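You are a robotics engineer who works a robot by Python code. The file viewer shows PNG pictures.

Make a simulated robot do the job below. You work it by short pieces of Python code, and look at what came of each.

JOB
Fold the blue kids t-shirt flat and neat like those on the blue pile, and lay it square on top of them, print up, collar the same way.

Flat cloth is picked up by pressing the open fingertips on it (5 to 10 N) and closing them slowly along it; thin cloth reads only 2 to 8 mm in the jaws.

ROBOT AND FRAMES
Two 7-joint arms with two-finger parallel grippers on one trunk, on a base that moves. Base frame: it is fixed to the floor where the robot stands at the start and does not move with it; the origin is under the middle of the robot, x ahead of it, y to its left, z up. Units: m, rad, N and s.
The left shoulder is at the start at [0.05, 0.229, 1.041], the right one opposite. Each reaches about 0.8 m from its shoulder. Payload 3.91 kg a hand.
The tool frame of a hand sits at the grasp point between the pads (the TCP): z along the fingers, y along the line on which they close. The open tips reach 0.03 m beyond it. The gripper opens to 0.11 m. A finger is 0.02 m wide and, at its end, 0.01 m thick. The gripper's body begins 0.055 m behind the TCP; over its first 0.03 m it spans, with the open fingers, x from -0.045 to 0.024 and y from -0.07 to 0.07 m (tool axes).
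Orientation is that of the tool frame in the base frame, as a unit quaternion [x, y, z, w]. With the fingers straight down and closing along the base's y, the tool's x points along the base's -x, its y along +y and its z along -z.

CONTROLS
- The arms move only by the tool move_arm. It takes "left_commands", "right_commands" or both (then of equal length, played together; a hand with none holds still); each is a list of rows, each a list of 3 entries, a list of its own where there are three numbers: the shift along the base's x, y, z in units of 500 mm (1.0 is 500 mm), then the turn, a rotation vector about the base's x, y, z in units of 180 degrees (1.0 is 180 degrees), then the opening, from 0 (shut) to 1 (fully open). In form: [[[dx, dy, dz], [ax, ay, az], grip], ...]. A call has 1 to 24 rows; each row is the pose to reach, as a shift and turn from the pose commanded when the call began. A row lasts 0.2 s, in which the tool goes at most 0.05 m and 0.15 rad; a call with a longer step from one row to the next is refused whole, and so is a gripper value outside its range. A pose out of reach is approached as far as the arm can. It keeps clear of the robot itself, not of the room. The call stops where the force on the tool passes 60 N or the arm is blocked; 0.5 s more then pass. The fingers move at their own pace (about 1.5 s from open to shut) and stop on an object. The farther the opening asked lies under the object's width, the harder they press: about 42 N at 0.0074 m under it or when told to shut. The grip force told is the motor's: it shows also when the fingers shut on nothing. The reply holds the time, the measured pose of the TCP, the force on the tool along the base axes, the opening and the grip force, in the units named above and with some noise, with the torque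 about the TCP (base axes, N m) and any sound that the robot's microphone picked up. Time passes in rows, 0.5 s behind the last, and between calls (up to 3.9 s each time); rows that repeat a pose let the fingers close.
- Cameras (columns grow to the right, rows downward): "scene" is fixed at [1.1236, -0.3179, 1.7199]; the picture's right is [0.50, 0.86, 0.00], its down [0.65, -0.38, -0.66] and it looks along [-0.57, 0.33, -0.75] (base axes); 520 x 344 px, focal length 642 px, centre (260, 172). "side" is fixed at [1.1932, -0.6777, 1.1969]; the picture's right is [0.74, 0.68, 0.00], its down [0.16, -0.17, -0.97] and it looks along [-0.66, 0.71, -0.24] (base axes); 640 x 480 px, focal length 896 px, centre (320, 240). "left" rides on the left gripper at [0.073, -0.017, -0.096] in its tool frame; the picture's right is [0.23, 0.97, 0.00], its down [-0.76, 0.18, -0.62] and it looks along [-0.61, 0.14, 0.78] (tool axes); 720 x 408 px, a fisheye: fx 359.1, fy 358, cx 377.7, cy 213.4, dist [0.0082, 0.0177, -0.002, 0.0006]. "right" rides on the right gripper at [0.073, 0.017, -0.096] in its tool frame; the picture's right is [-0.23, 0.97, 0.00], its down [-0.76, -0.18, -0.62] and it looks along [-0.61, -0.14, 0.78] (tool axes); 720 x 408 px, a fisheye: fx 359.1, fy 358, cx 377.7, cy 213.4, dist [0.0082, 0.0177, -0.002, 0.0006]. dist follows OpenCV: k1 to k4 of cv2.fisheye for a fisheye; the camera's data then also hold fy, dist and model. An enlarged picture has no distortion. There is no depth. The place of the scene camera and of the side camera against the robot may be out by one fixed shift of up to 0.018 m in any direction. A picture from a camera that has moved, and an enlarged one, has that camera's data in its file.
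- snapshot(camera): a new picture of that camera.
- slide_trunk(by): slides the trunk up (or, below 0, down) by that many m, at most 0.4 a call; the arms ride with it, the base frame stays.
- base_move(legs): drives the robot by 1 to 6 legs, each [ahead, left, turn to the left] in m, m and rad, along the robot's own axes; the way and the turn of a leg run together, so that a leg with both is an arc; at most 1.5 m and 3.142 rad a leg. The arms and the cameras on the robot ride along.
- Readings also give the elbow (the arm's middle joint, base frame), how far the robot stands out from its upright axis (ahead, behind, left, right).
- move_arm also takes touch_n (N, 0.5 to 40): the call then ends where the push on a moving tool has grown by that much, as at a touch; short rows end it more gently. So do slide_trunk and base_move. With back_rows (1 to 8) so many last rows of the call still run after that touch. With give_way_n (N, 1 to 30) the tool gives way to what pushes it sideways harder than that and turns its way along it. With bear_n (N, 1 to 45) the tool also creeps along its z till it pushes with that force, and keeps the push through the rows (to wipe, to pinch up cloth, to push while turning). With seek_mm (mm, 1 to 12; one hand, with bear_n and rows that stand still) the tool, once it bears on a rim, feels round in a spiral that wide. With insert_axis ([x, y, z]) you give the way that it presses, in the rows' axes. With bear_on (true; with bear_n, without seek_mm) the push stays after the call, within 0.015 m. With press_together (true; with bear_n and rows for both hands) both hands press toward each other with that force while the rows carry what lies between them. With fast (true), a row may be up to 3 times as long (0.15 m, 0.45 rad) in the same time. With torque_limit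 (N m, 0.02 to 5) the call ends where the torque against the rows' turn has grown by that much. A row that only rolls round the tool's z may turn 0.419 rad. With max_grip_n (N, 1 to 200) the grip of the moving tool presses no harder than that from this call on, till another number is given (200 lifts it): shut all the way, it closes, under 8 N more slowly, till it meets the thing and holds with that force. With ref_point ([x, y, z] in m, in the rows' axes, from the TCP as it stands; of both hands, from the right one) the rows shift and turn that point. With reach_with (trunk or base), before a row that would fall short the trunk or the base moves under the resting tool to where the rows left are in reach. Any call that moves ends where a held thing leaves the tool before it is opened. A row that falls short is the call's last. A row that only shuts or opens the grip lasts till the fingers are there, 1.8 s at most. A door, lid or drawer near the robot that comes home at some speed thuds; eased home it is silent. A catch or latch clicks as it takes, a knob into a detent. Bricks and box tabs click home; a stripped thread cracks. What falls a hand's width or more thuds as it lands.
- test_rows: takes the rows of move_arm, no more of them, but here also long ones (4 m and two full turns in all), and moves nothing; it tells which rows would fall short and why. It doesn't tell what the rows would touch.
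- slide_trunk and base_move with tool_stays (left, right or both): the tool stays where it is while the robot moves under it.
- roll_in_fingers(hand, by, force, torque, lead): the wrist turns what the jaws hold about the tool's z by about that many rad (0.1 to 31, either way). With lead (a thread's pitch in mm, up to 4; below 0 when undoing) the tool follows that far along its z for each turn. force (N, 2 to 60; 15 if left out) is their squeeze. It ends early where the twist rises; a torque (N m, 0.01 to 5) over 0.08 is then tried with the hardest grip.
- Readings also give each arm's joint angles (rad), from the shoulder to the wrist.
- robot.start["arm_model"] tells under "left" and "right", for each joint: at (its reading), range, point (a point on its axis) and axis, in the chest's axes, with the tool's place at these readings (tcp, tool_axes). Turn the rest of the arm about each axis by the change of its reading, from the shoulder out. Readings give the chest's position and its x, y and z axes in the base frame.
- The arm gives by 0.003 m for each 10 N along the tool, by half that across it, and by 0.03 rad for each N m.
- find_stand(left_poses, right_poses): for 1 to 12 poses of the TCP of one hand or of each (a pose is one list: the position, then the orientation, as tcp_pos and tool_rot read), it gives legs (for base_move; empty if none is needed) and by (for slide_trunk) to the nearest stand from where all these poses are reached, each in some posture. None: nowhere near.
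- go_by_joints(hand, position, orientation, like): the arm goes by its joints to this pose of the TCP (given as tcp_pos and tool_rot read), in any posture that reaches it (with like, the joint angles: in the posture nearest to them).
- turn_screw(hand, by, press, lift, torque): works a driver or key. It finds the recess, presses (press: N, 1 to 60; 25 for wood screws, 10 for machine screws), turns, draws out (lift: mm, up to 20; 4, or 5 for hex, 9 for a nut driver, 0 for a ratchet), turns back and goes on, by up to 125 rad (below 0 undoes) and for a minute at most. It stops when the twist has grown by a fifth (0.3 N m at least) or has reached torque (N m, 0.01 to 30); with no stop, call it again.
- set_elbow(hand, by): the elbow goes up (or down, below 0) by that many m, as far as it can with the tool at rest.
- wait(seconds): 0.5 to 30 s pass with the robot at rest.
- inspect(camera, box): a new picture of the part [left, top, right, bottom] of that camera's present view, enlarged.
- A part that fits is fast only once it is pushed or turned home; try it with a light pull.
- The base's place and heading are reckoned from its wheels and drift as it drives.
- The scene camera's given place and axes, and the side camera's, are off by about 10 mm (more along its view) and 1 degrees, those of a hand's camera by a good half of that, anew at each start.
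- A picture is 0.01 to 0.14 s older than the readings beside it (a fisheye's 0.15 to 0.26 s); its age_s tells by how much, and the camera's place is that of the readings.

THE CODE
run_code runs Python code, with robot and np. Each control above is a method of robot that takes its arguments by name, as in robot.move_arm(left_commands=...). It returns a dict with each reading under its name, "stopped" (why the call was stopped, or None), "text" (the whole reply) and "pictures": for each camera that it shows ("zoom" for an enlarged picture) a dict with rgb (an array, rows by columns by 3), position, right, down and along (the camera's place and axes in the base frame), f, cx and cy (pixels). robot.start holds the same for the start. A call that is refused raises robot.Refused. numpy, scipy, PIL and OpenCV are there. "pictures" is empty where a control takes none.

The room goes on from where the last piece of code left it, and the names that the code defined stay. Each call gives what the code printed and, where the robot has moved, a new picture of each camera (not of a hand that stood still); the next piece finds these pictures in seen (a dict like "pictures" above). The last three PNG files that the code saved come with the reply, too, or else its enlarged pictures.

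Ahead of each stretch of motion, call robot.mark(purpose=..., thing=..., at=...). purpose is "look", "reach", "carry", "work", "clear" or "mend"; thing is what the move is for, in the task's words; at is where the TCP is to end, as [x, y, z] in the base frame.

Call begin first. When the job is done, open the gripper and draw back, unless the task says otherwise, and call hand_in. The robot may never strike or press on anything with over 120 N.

Request:
begin()

```text
The code runs in /workdir/runs/start0.
clock: 0.0
left_tcp_pos: [0.449, 0.1999, 1.0721]
left_tool_rot: [0.0, 1.0, 0.004, -0.001]
left_wrist_force: [0.0, 0.0, 0.0]
left_ft_torque: [0.0, 0.0, 0.0]
left_gripper_width: 0.11
left_grasp_force: 0.0
left_joint angles: [2.347, 0.665, -1.96, 1.581, 2.155, -1.703, 0.833]
left_elbow: [0.2369, 0.4059, 1.214]
right_tcp_pos: [0.4033, -0.0962, 1.1064]
right_tool_rot: [-0.003, 1.0, -0.003, 0.002]
right_wrist_force: [0.0, 0.0, 0.0]
right_ft_torque: [0.0, 0.0, 0.0]
right_gripper_width: 0.11
right_grasp_force: 0.1
right_joint angles: [2.381, 0.463, -1.819, 1.592, -0.86, 1.703, -2.063]
right_elbow: [0.2509, -0.35, 1.2439]
trunk travel left (down, up): [-0.261, 0.242]
robot x, y, heading: [-0.0035, 0.0036, 0.002]
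stands out: [0.5, 0.3, 0.48, 0.42]
chest position: [0.0, -0.0001, 1.0407]
chest axes: [[1.0, 0.0, 0.0], [0.0, 1.0, 0.0], [0.0, 0.0, 1.0]]
at 0 s; pictures: scene, right, left, side
```

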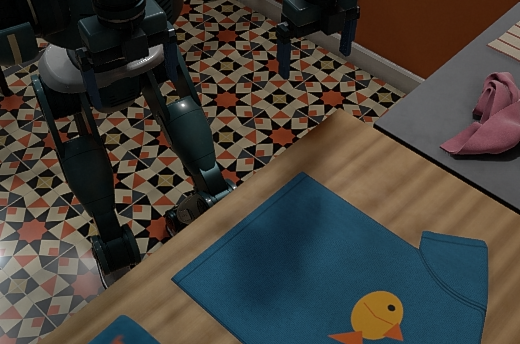

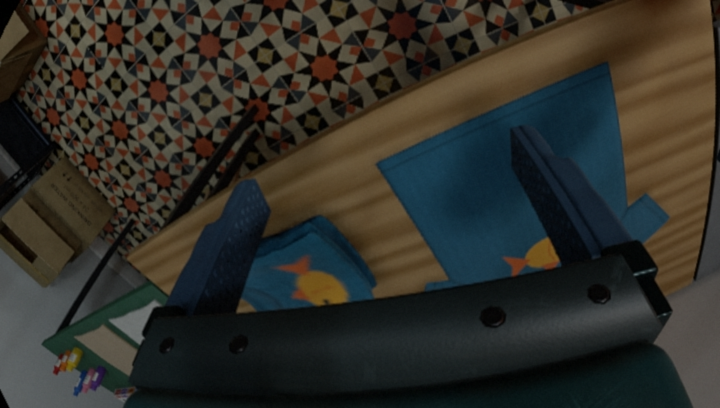

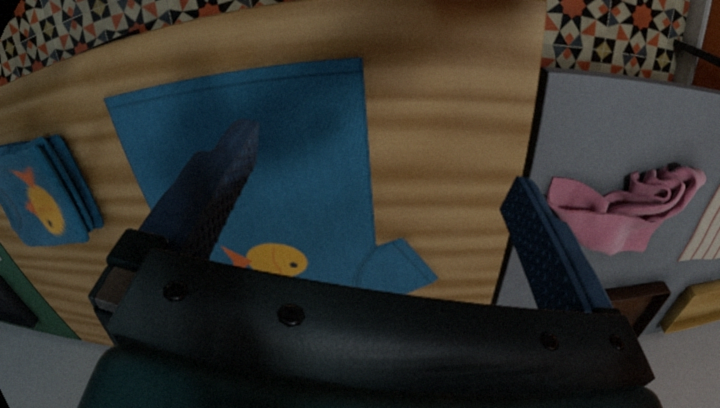

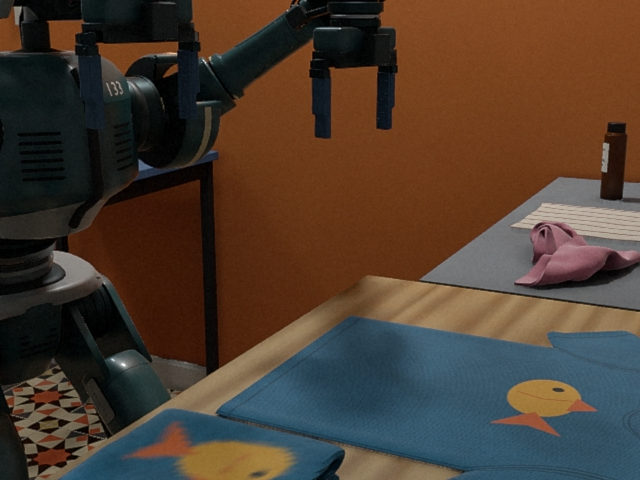

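```python
import numpy as np, cv2, json
from PIL import Image
S=robot.start
print(S.keys())
for k,p in S['pictures'].items():
    print(k,{a:(b if a!='rgb' else b.shape) for a,b in p.items()})
print(S['arm_model'])
def save(name,rgb,scale=2,gamma=0.7):
    im=(255*(rgb/255.)**gamma).astype(np.uint8)
    im=cv2.resize(im,None,fx=scale,fy=scale,interpolation=cv2.INTER_CUBIC)
    Image.fromarray(im).save(name)
save('r.png',S['pictures']['right']['rgb'])
save('l.png',S['pictures']['left']['rgb'])
save('s.png',S['pictures']['scene']['rgb'],3)
```

```text
dict_keys(['stopped', 'text', 'clock', 'left_tcp_pos', 'left_tool_rot', 'left_wrist_force', 'left_ft_torque', 'left_gripper_width', 'left_grasp_force', 'left_joint angles', 'left_elbow', 'right_tcp_pos', 'right_tool_rot', 'right_wrist_force', 'right_ft_torque', 'right_gripper_width', 'right_grasp_force', 'right_joint angles', 'right_elbow', 'trunk travel left (down, up)', 'robot x, y, heading', 'stands out', 'chest position', 'chest axes', 'pictures', 'arm_model'])
scene {'position': array([ 1.1236, -0.3179,  1.7199]), 'right': array([0.5033, 0.8641, 0.    ]), 'down': array([ 0.6468, -0.3767, -0.6632]), 'along': array([-0.573 ,  0.3338, -0.7485]), 'f': 641.9, 'cx': 260.0, 'cy': 172.0, 'age_s': 0.11, 'rgb': (344, 520, 3)}
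right {'position': array([ 0.3308, -0.0801,  1.2019]), 'right': array([ 0.2222,  0.975 , -0.0024]), 'down': array([ 0.759 , -0.1714,  0.6282]), 'along': array([ 0.6121, -0.1414, -0.7781]), 'f': 359.1, 'cx': 377.7, 'cy': 213.4, 'fy': 358.0, 'dist': array([ 0.0082,  0.0177, -0.002 ,  0.0006]), 'model': 'fisheye', 'age_s': 0.219, 'rgb': (408, 720, 3)}
left {'position': array([0.3761, 0.182 , 1.1674]), 'right': array([-0.2272,  0.9738,  0.0099]), 'down': array([0.7622, 0.1715, 0.6241]), 'along': array([ 0.6061,  0.1494, -0.7813]), 'f': 359.1, 'cx': 377.7, 'cy': 213.4, 'fy': 358.0, 'dist': array([ 0.0082,  0.0177, -0.002 ,  0.0006]), 'model': 'fisheye', 'age_s': 0.223, 'rgb': (408, 720, 3)}
side {'position': array([ 1.1932, -0.6777,  1.1969]), 'right': array([0.7357, 0.6774, 0.    ]), 'down': array([ 0.1594, -0.1732, -0.9719]), 'along': array([-0.6583,  0.715 , -0.2354]), 'f': 895.7, 'cx': 320.0, 'cy': 240.0, 'age_s': 0.064, 'rgb': (480, 640, 3)}
{'left': {'at': [2.34694, 0.66584, -1.9607, 1.58092, 2.15618, -1.70292, 0.83182], 'range': [[-1.15192, 2.96706], [-0.40143, 2.56563], [-2.56563, 2.56563], [0.03491, 2.51327], [-2.86234, 2.86234], [-2.00713, 2.00713], [-3.00197, 3.00197]], 'point': [[0.05, 0.1646, 0.0], [0.05, 0.229, 0.0], [0.1022, 0.2864, 0.0512], [0.2374, 0.4059, 0.1734], [0.313, 0.3477, 0.1963], [0.4493, 0.1981, 0.2214], [0.4492, 0.1986, 0.1664]], 'axis': [[0.0, -1.0, 0.0], [-0.7005, 0.0, 0.7136], [-0.5612, -0.6177, -0.5509], [0.4804, 0.2989, -0.8245], [-0.6683, 0.7336, -0.1234], [-0.7389, -0.6738, -0.0046], [0.0022, -0.0093, 1.0]], 'slides': [False, False, False, False, False, False, False], 'tcp': [0.4489, 0.1998, 0.0314], 'tool_axes': [[-1.0, -0.0005, 0.0022], [-0.0004, 1.0, 0.0093], [-0.0022, 0.0093, -1.0]]}, 'right': {'at': [2.38011, 0.46199, -1.81933, 1.59139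, -0.86097, 1.70274, -2.06333], 'range': [[-1.15192, 2.96706], [-0.40143, 2.56563], [-2.56563, 2.56563], [0.03491, 2.51327], [-2.86234, 2.86234], [-2.00713, 2.00713], [-3.00197, 3.00197]], 'point': [[0.05, -0.1646, 0.0], [0.05, -0.229, 0.0], [0.1074, -0.2705, 0.0603], [0.251, -0.3498, 0.2037], [0.308, -0.2742, 0.2292], [0.4026, -0.0954, 0.2556], [0.4028, -0.0956, 0.2006]], 'axis': [[0.0, -1.0, 0.0], [0.7238, 0.0, -0.6901], [0.6177, -0.4457, 0.6479], [-0.6259, 0.2201, 0.7482], [0.4633, 0.8767, 0.1296], [-0.8838, 0.4679, -0.0059], [0.0043, -0.0045, -1.0]], 'slides': [False, False, False, False, False, False, False], 'tcp': [0.4034, -0.0962, 0.0656], 'tool_axes': [[-1.0, -0.0056, -0.0043], [-0.0056, 1.0, -0.0045], [0.0043, -0.0045, -1.0]]}}
at 0 s; pictures: r.png, l.png, s.png
```

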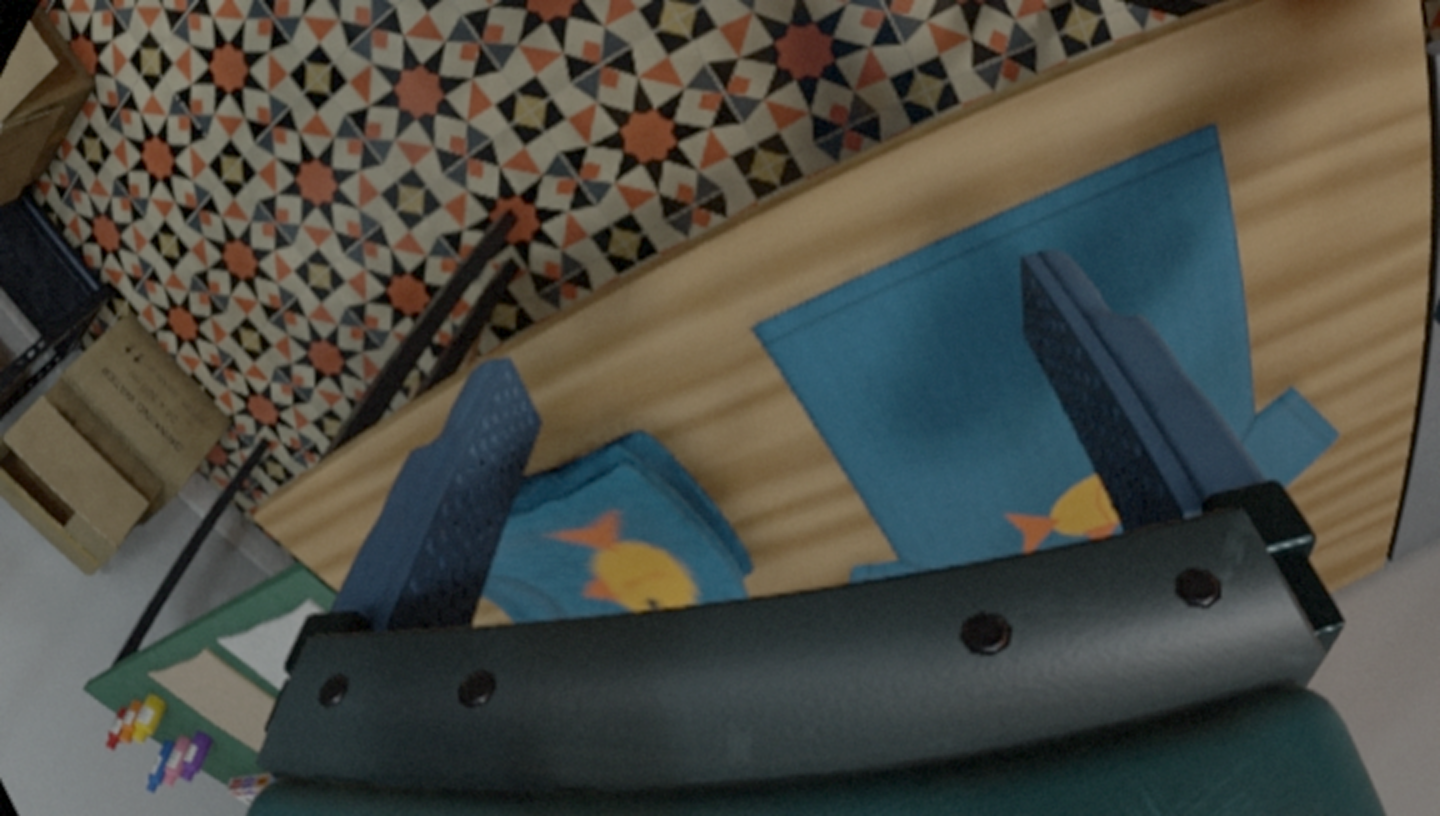

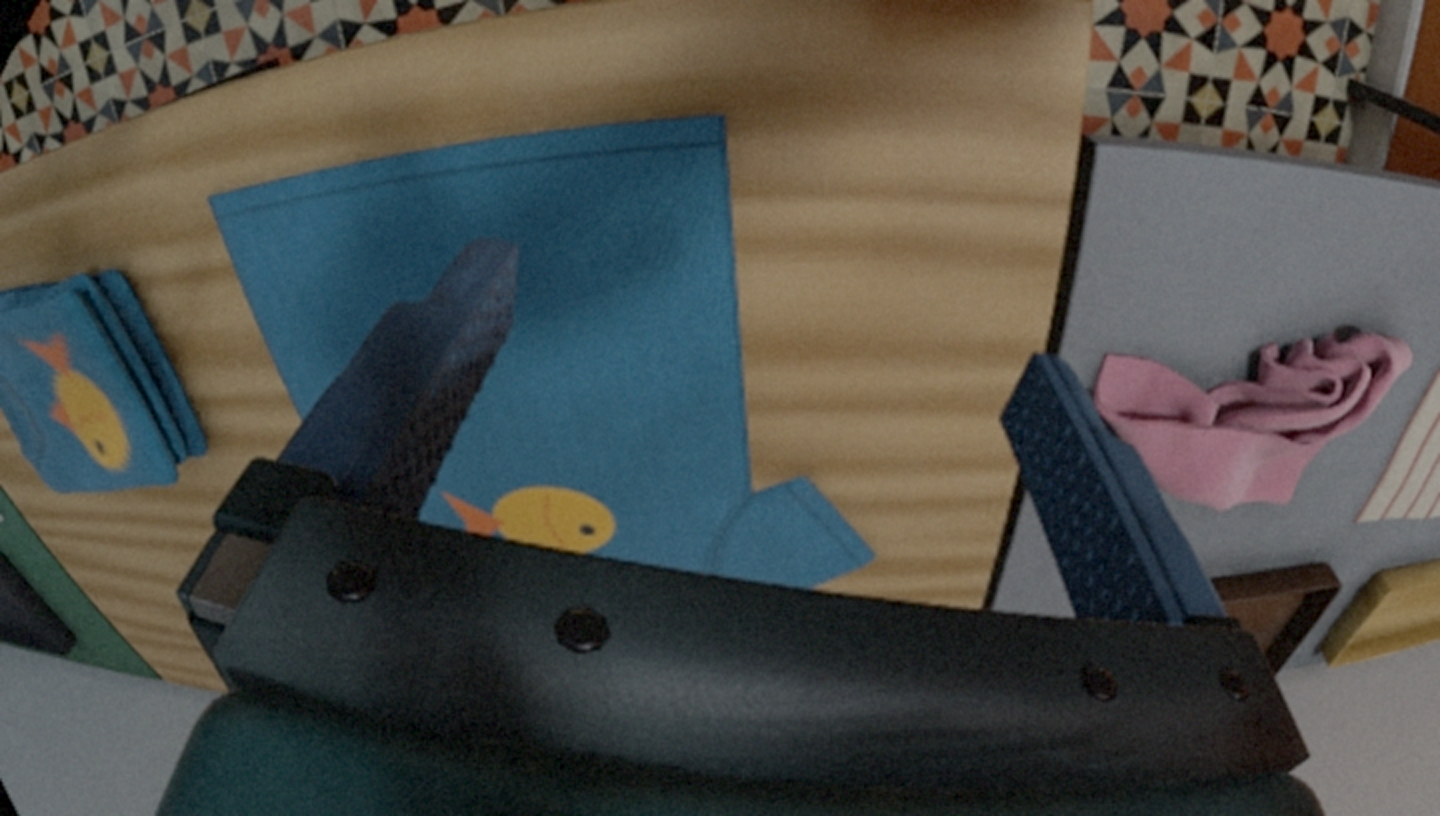

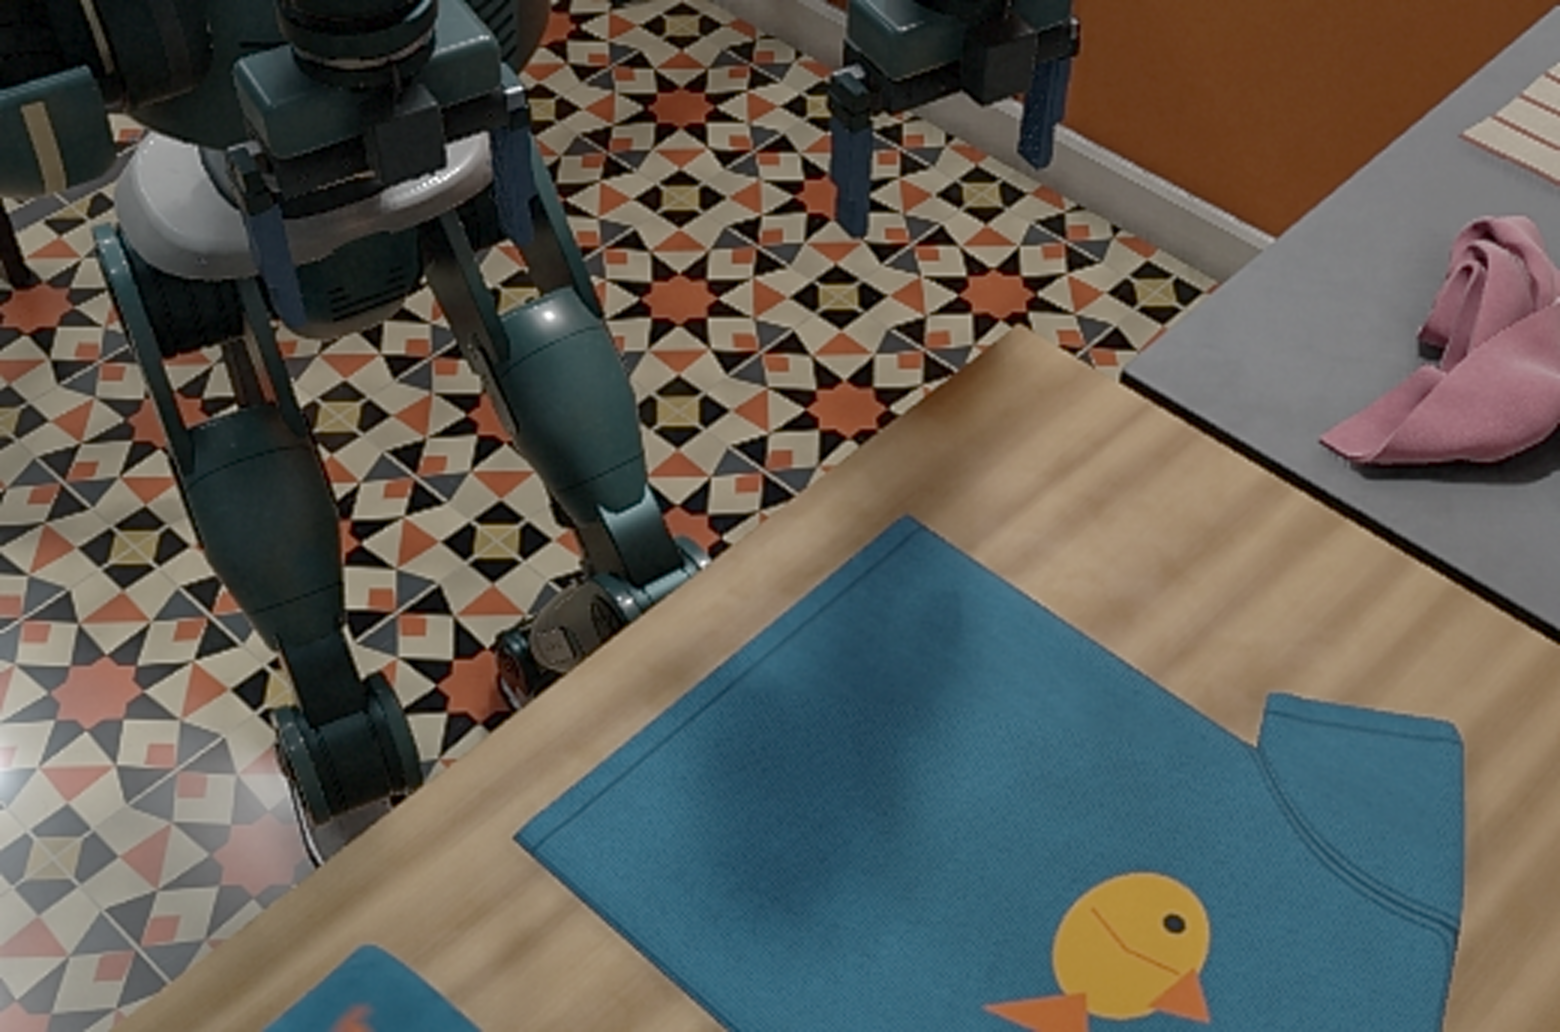

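```python
def ray(p,u,v):
    if p.get('model')=='fisheye':
        K=np.array([[p['f'],0,p['cx']],[0,p['fy'],p['cy']],[0,0,1.]])
        xd=(u-p['cx'])/p['f']; yd=(v-p['cy'])/p['fy']; td=np.hypot(xd,yd); k=p['dist']; t=td
        for _ in range(20):
            f=t*(1+k[0]*t**2+k[1]*t**4+k[2]*t**6+k[3]*t**8)-td
            df=1+3*k[0]*t**2+5*k[1]*t**4+7*k[2]*t**6+9*k[3]*t**8
            t-=f/df
        s=np.sin(t)/max(td,1e-9)
        d=np.array([xd*s,yd*s,np.cos(t)])
    else:
        d=np.array([(u-p['cx'])/p['f'],(v-p['cy'])/p.get('fy',p['f']),1.])
    w=d[0]*np.array(p['right'])+d[1]*np.array(p['down'])+d[2]*np.array(p['along'])
    return np.array(p['position']),w/np.linalg.norm(w)
def proj(p,P):
    P=np.asarray(P,float); d=P-np.array(p['position'])
    x=d@np.array(p['right']); y=d@np.array(p['down']); z=d@np.array(p['along'])
    if p.get('model')=='fisheye':
        r=np.hypot(x,y); t=np.arctan2(r,z); k=p['dist']
        td=t*(1+k[0]*t**2+k[1]*t**4+k[2]*t**6+k[3]*t**8)
        return np.stack([p['cx']+p['f']*td*x/np.maximum(r,1e-9),p['cy']+p['fy']*td*y/np.maximum(r,1e-9)],-1)
    z=np.where(z>1e-3,z,1e-3)
    return np.stack([p['cx']+p['f']*x/z,p['cy']+p.get('fy',p['f'])*y/z],-1)
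def onz(p,u,v,z):
    o,d=ray(p,u,v); return o+d*(z-o[2])/d[2]
def tri(obs):
    A=np.zeros((3,3));b=np.zeros(3);R=[]
    for p,u,v in obs:
        o,d=ray(p,u,v);M=np.eye(3)-np.outer(d,d);A+=M;b+=M@o;R.append((o,M))
    X=np.linalg.solve(A,b)
    return X,[round(float(np.linalg.norm(M@(X-o))),4) for o,M in R]
P0=S['pictures']
np.set_printoptions(precision=4,suppress=True)
LH=[(P0['scene'],302.7,171.7),(P0['side'],351,317),(P0['left'],362,57.5),(P0['right'],607.5,62.5)]
RH=[(P0['scene'],171.3,279),(P0['side'],216,412),(P0['left'],104.5,99.5),(P0['right'],376,164)]
for o in (LH,RH):
    print(tri(o),tri(o[:2]),tri(o[2:]))
def ortho(p,z,x0=0.25,x1=1.05,y0=-0.7,y1=0.5,res=0.001,gamma=0.7,grid=0.05):
    xs=np.arange(x1,x0,-res); ys=np.arange(y1,y0,-res)
    X,Y=np.meshgrid(xs,ys,indexing='ij')
    uv=proj(p,np.stack([X,Y,np.full_like(X,z)],-1)).astype(np.float32)
    im=cv2.remap(p['rgb'],uv[...,0],uv[...,1],cv2.INTER_CUBIC)
    im=(255*(im/255.)**gamma).astype(np.uint8)
    if grid:
        ov=im.copy()
        for x in np.arange(np.ceil(x0/grid)*grid,x1,grid):
            r=int(round((x1-x)/res)); cv2.line(ov,(0,r),(im.shape[1],r),(255,255,255),1)
        for y in np.arange(np.ceil(y0/grid)*grid,y1,grid):
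            c=int(round((y1-y)/res)); cv2.line(ov,(c,0),(c,im.shape[0]),(255,255,255),1)
        im=cv2.addWeighted(im,0.75,ov,0.25,0)
        for x in np.arange(np.ceil(x0/grid)*grid,x1,grid):
            r=int(round((x1-x)/res)); cv2.putText(im,'%.2f'%x,(2,r-2),0,0.4,(255,255,0),1)
        for y in np.arange(np.ceil(y0/grid)*grid,y1,grid):
            c=int(round((y1-y)/res)); cv2.putText(im,'%.2f'%y,(c+2,12),0,0.4,(255,255,0),1)
    return im
```

```text
(array([0.4645, 0.1748, 0.8131]), [0.0162, 0.0078, 0.0153, 0.0046]) (array([0.4858, 0.1465, 0.8337]), [0.0017, 0.0017]) (array([0.4737, 0.19  , 0.7863]), [0.0041, 0.0041])
(array([ 0.5564, -0.1385,  0.8079]), [0.0183, 0.0109, 0.016, 0.005]) (array([ 0.5755, -0.1596,  0.834 ]), [0.0036, 0.0036]) (array([ 0.5689, -0.138 ,  0.7864]), [0.0041, 0.0041])
at 0 s; pictures: none, as the robot has not moved
```

```python
a=ortho(P0['left'],0.79);b=ortho(P0['right'],0.79)
Image.fromarray(np.vstack([a,b])).save('o1.png')
a=ortho(P0['scene'],0.83);b=ortho(P0['side'],0.83)
Image.fromarray(np.vstack([a,b])).save('o2.png')
save('sd.png',P0['side']['rgb'],2)
```

```text
at 0 s; pictures: o1.png, o2.png, sd.png
```

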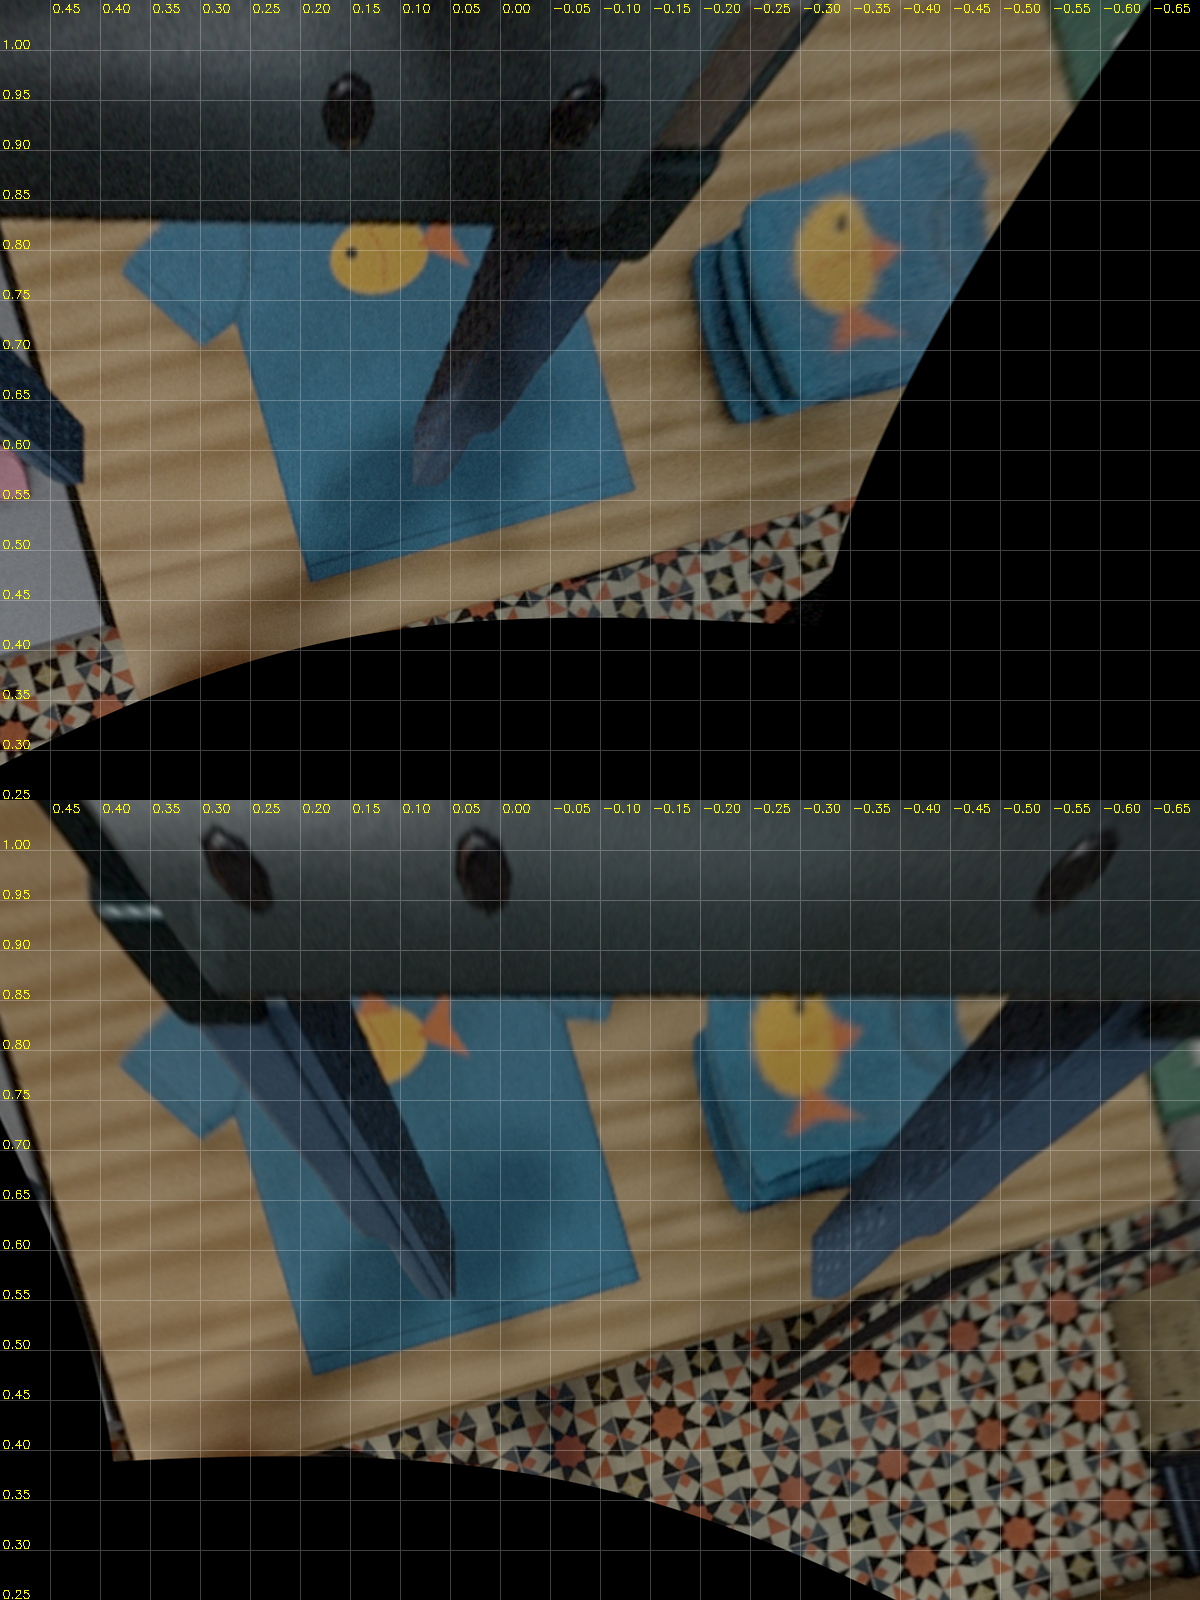

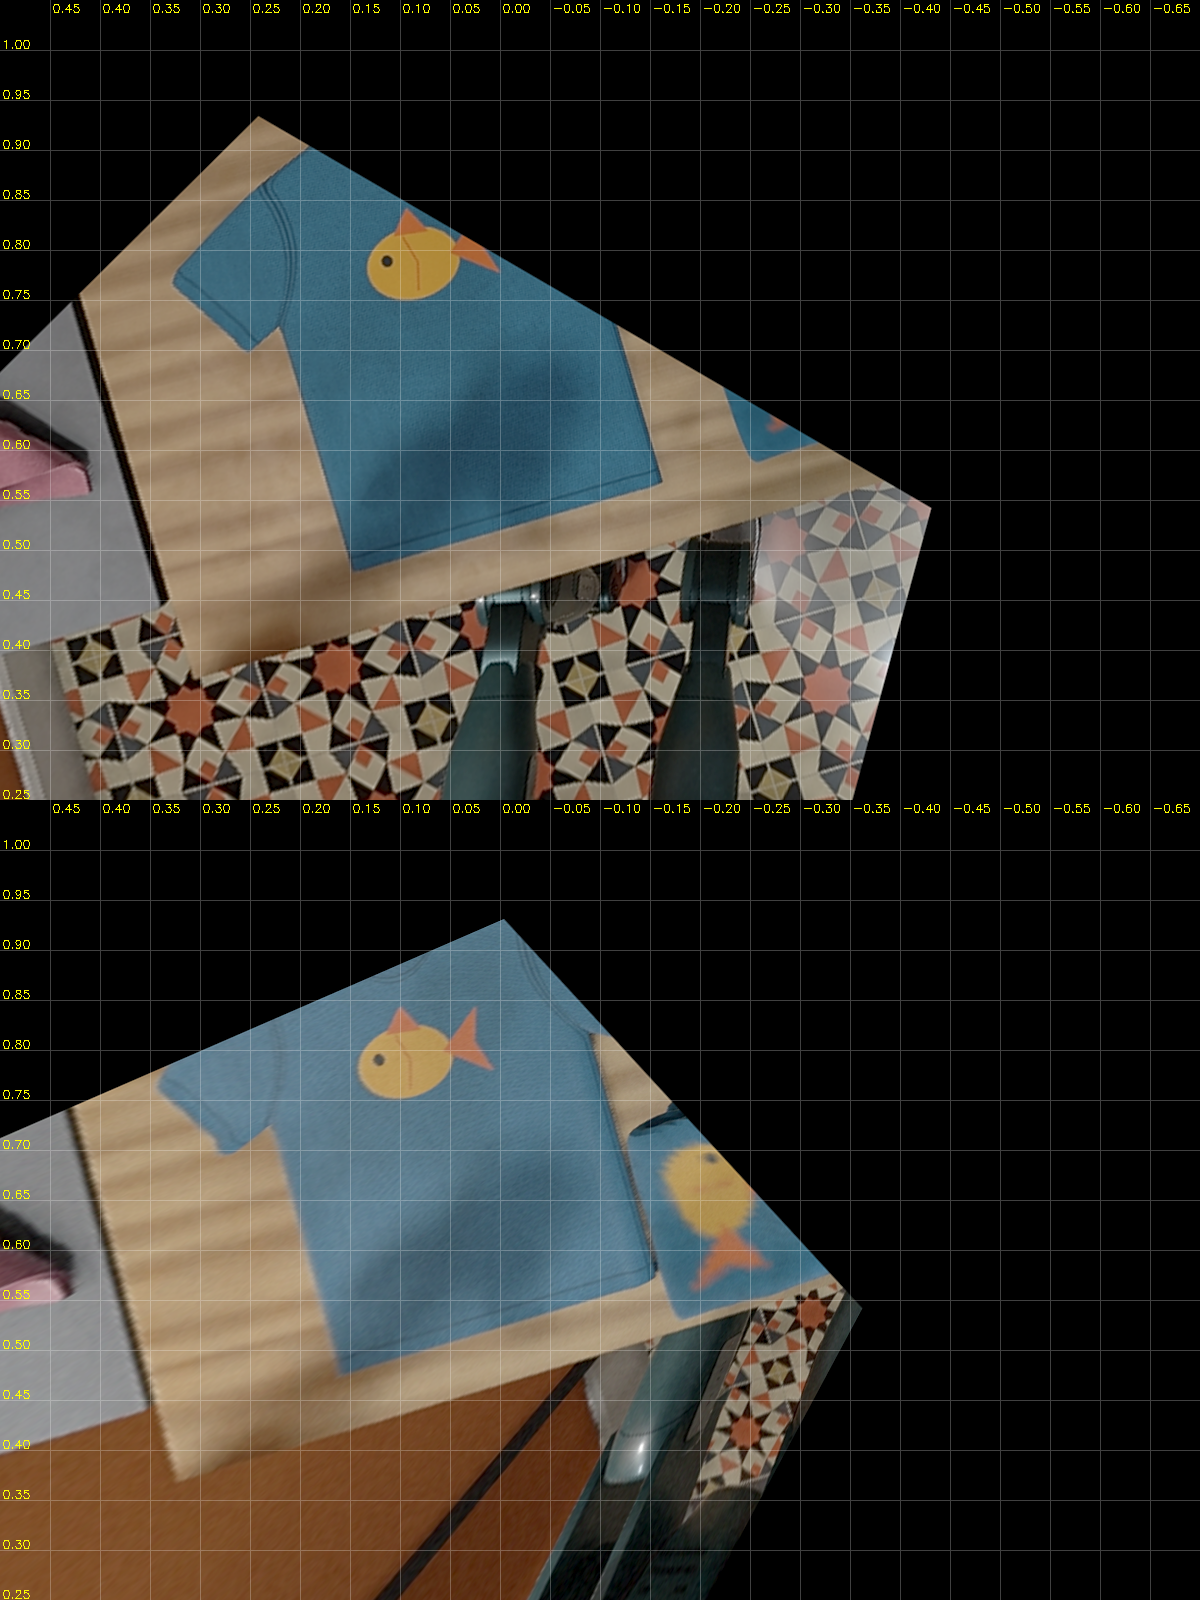

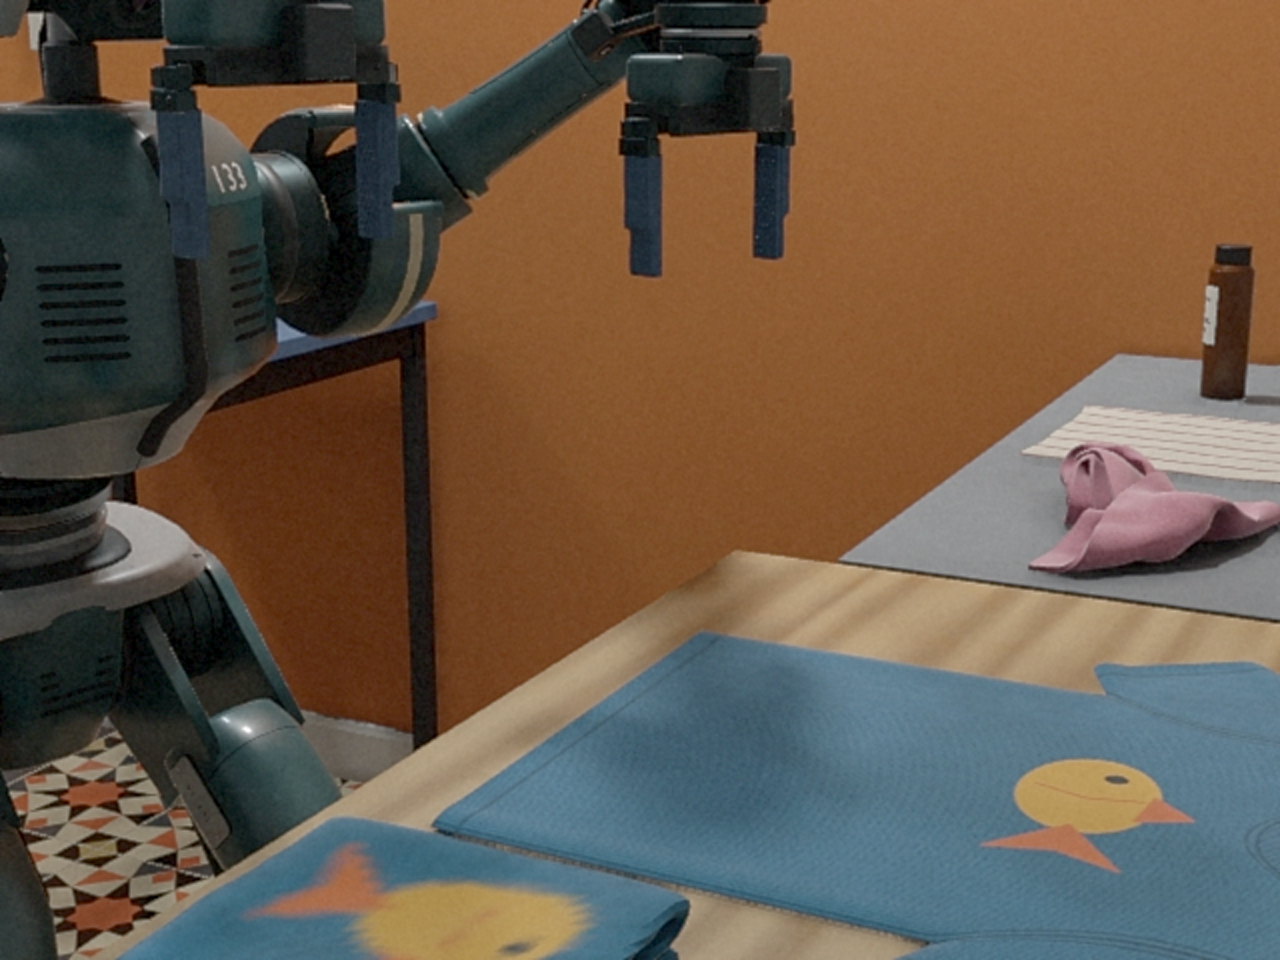

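```python
z1=robot.inspect(camera='left',box=[0,120,130,260])['pictures']['zoom']
z2=robot.inspect(camera='right',box=[225,200,395,320])['pictures']['zoom']
z3=robot.inspect(camera='side',box=[180,370,400,480])['pictures']['zoom']
for n,z in (('z1.png',z1),('z2.png',z2),('z3.png',z3)):
    print({a:(b if a!='rgb' else b.shape) for a,b in z.items()})
    save(n,z['rgb'],1.5,0.6)
```

```text
{'position': array([0.3761, 0.182 , 1.1674]), 'right': array([-0.2272,  0.9738,  0.0099]), 'down': array([0.7622, 0.1715, 0.6241]), 'along': array([ 0.6061,  0.1494, -0.7813]), 'f': 812.2, 'cx': 1384.0, 'cy': 448.1, 'age_s': 0.223, 'rgb': (720, 720, 3)}
{'position': array([ 0.3308, -0.0801,  1.2019]), 'right': array([ 0.2222,  0.975 , -0.0024]), 'down': array([ 0.759 , -0.1714,  0.6282]), 'along': array([ 0.6121, -0.1414, -0.7781]), 'f': 1396.5, 'cx': 650.7, 'cy': 159.9, 'age_s': 0.219, 'rgb': (720, 720, 3)}
{'position': array([ 1.1932, -0.6777,  1.1969]), 'right': array([0.7357, 0.6774, 0.    ]), 'down': array([ 0.1594, -0.1732, -0.9719]), 'along': array([-0.6583,  0.715 , -0.2354]), 'f': 2605.7, 'cx': 407.3, 'cy': -218.2, 'age_s': 0.064, 'rgb': (480, 640, 3)}
at 0 s; pictures: z1.png, z2.png, z3.png
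```

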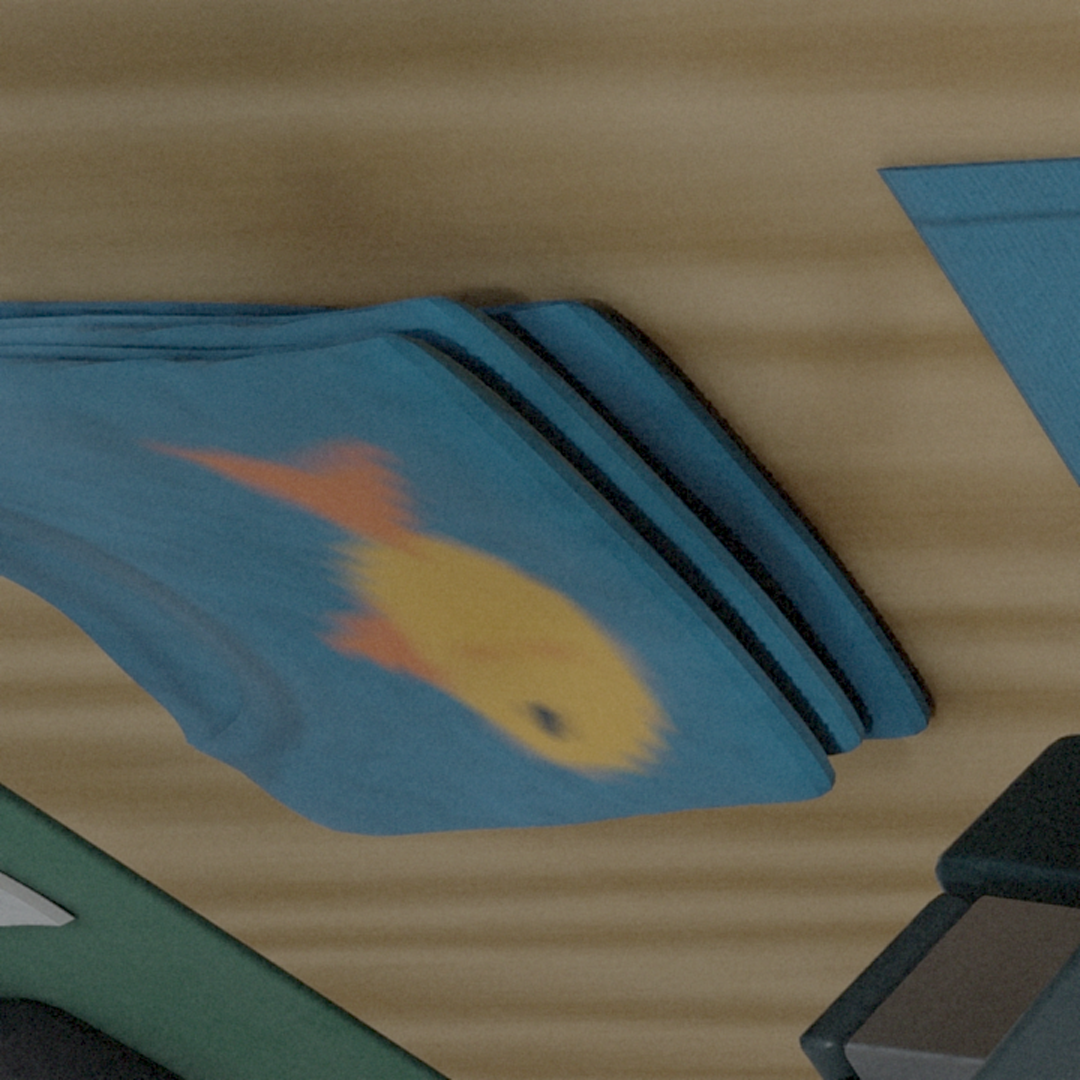

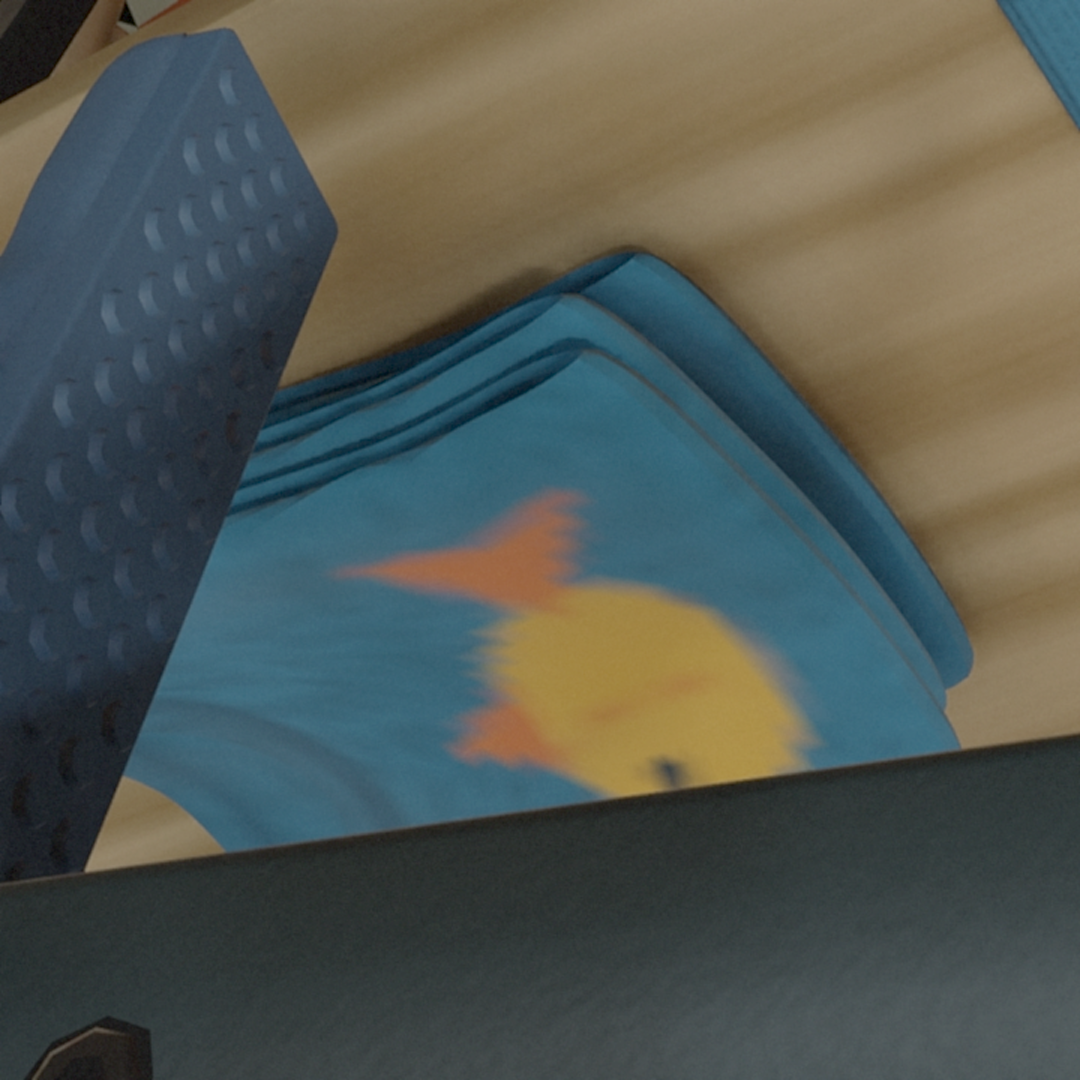

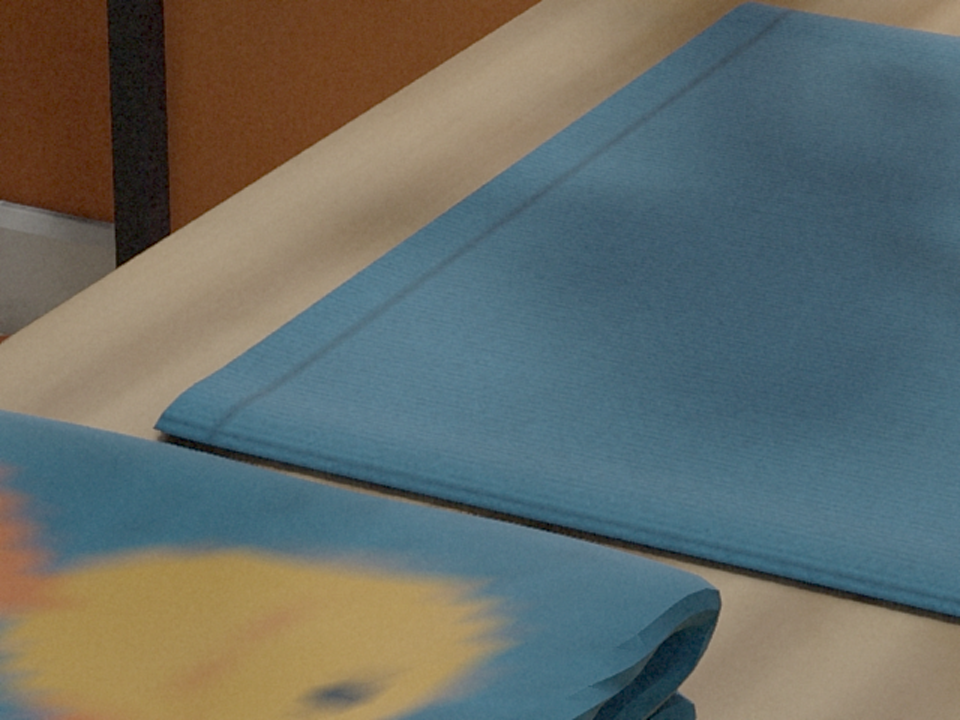

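```python
z1=robot.inspect(camera='right',box=[360,120,460,200])['pictures']['zoom']
z2=robot.inspect(camera='side',box=[440,400,640,480])['pictures']['zoom']
z3=robot.inspect(camera='scene',box=[400,215,500,330])['pictures']['zoom']
for n,z in (('z1.png',z1),('z2.png',z2),('z3.png',z3)):
    print({a:(b if a!='rgb' else b.shape) for a,b in z.items()})
    save(n,z['rgb'],1.5,0.6)
```

```text
{'position': array([ 0.3308, -0.0801,  1.2019]), 'right': array([ 0.2222,  0.975 , -0.0024]), 'down': array([ 0.759 , -0.1714,  0.6282]), 'along': array([ 0.6121, -0.1414, -0.7781]), 'f': 2490.8, 'cx': 125.6, 'cy': 744.9, 'age_s': 0.219, 'rgb': (720, 720, 3)}
{'position': array([ 1.1932, -0.6777,  1.1969]), 'right': array([0.7357, 0.6774, 0.    ]), 'down': array([ 0.1594, -0.1732, -0.9719]), 'along': array([-0.6583,  0.715 , -0.2354]), 'f': 2866.2, 'cx': -384.0, 'cy': -288.0, 'age_s': 0.064, 'rgb': (480, 640, 3)}
{'position': array([ 1.1236, -0.3179,  1.7199]), 'right': array([0.5033, 0.8641, 0.    ]), 'down': array([ 0.6468, -0.3767, -0.6632]), 'along': array([-0.573 ,  0.3338, -0.7485]), 'f': 1920.2, 'cx': -257.7, 'cy': -128.6, 'age_s': 0.11, 'rgb': (344, 520, 3)}
at 0 s; pictures: z1.png, z2.png, z3.png
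```

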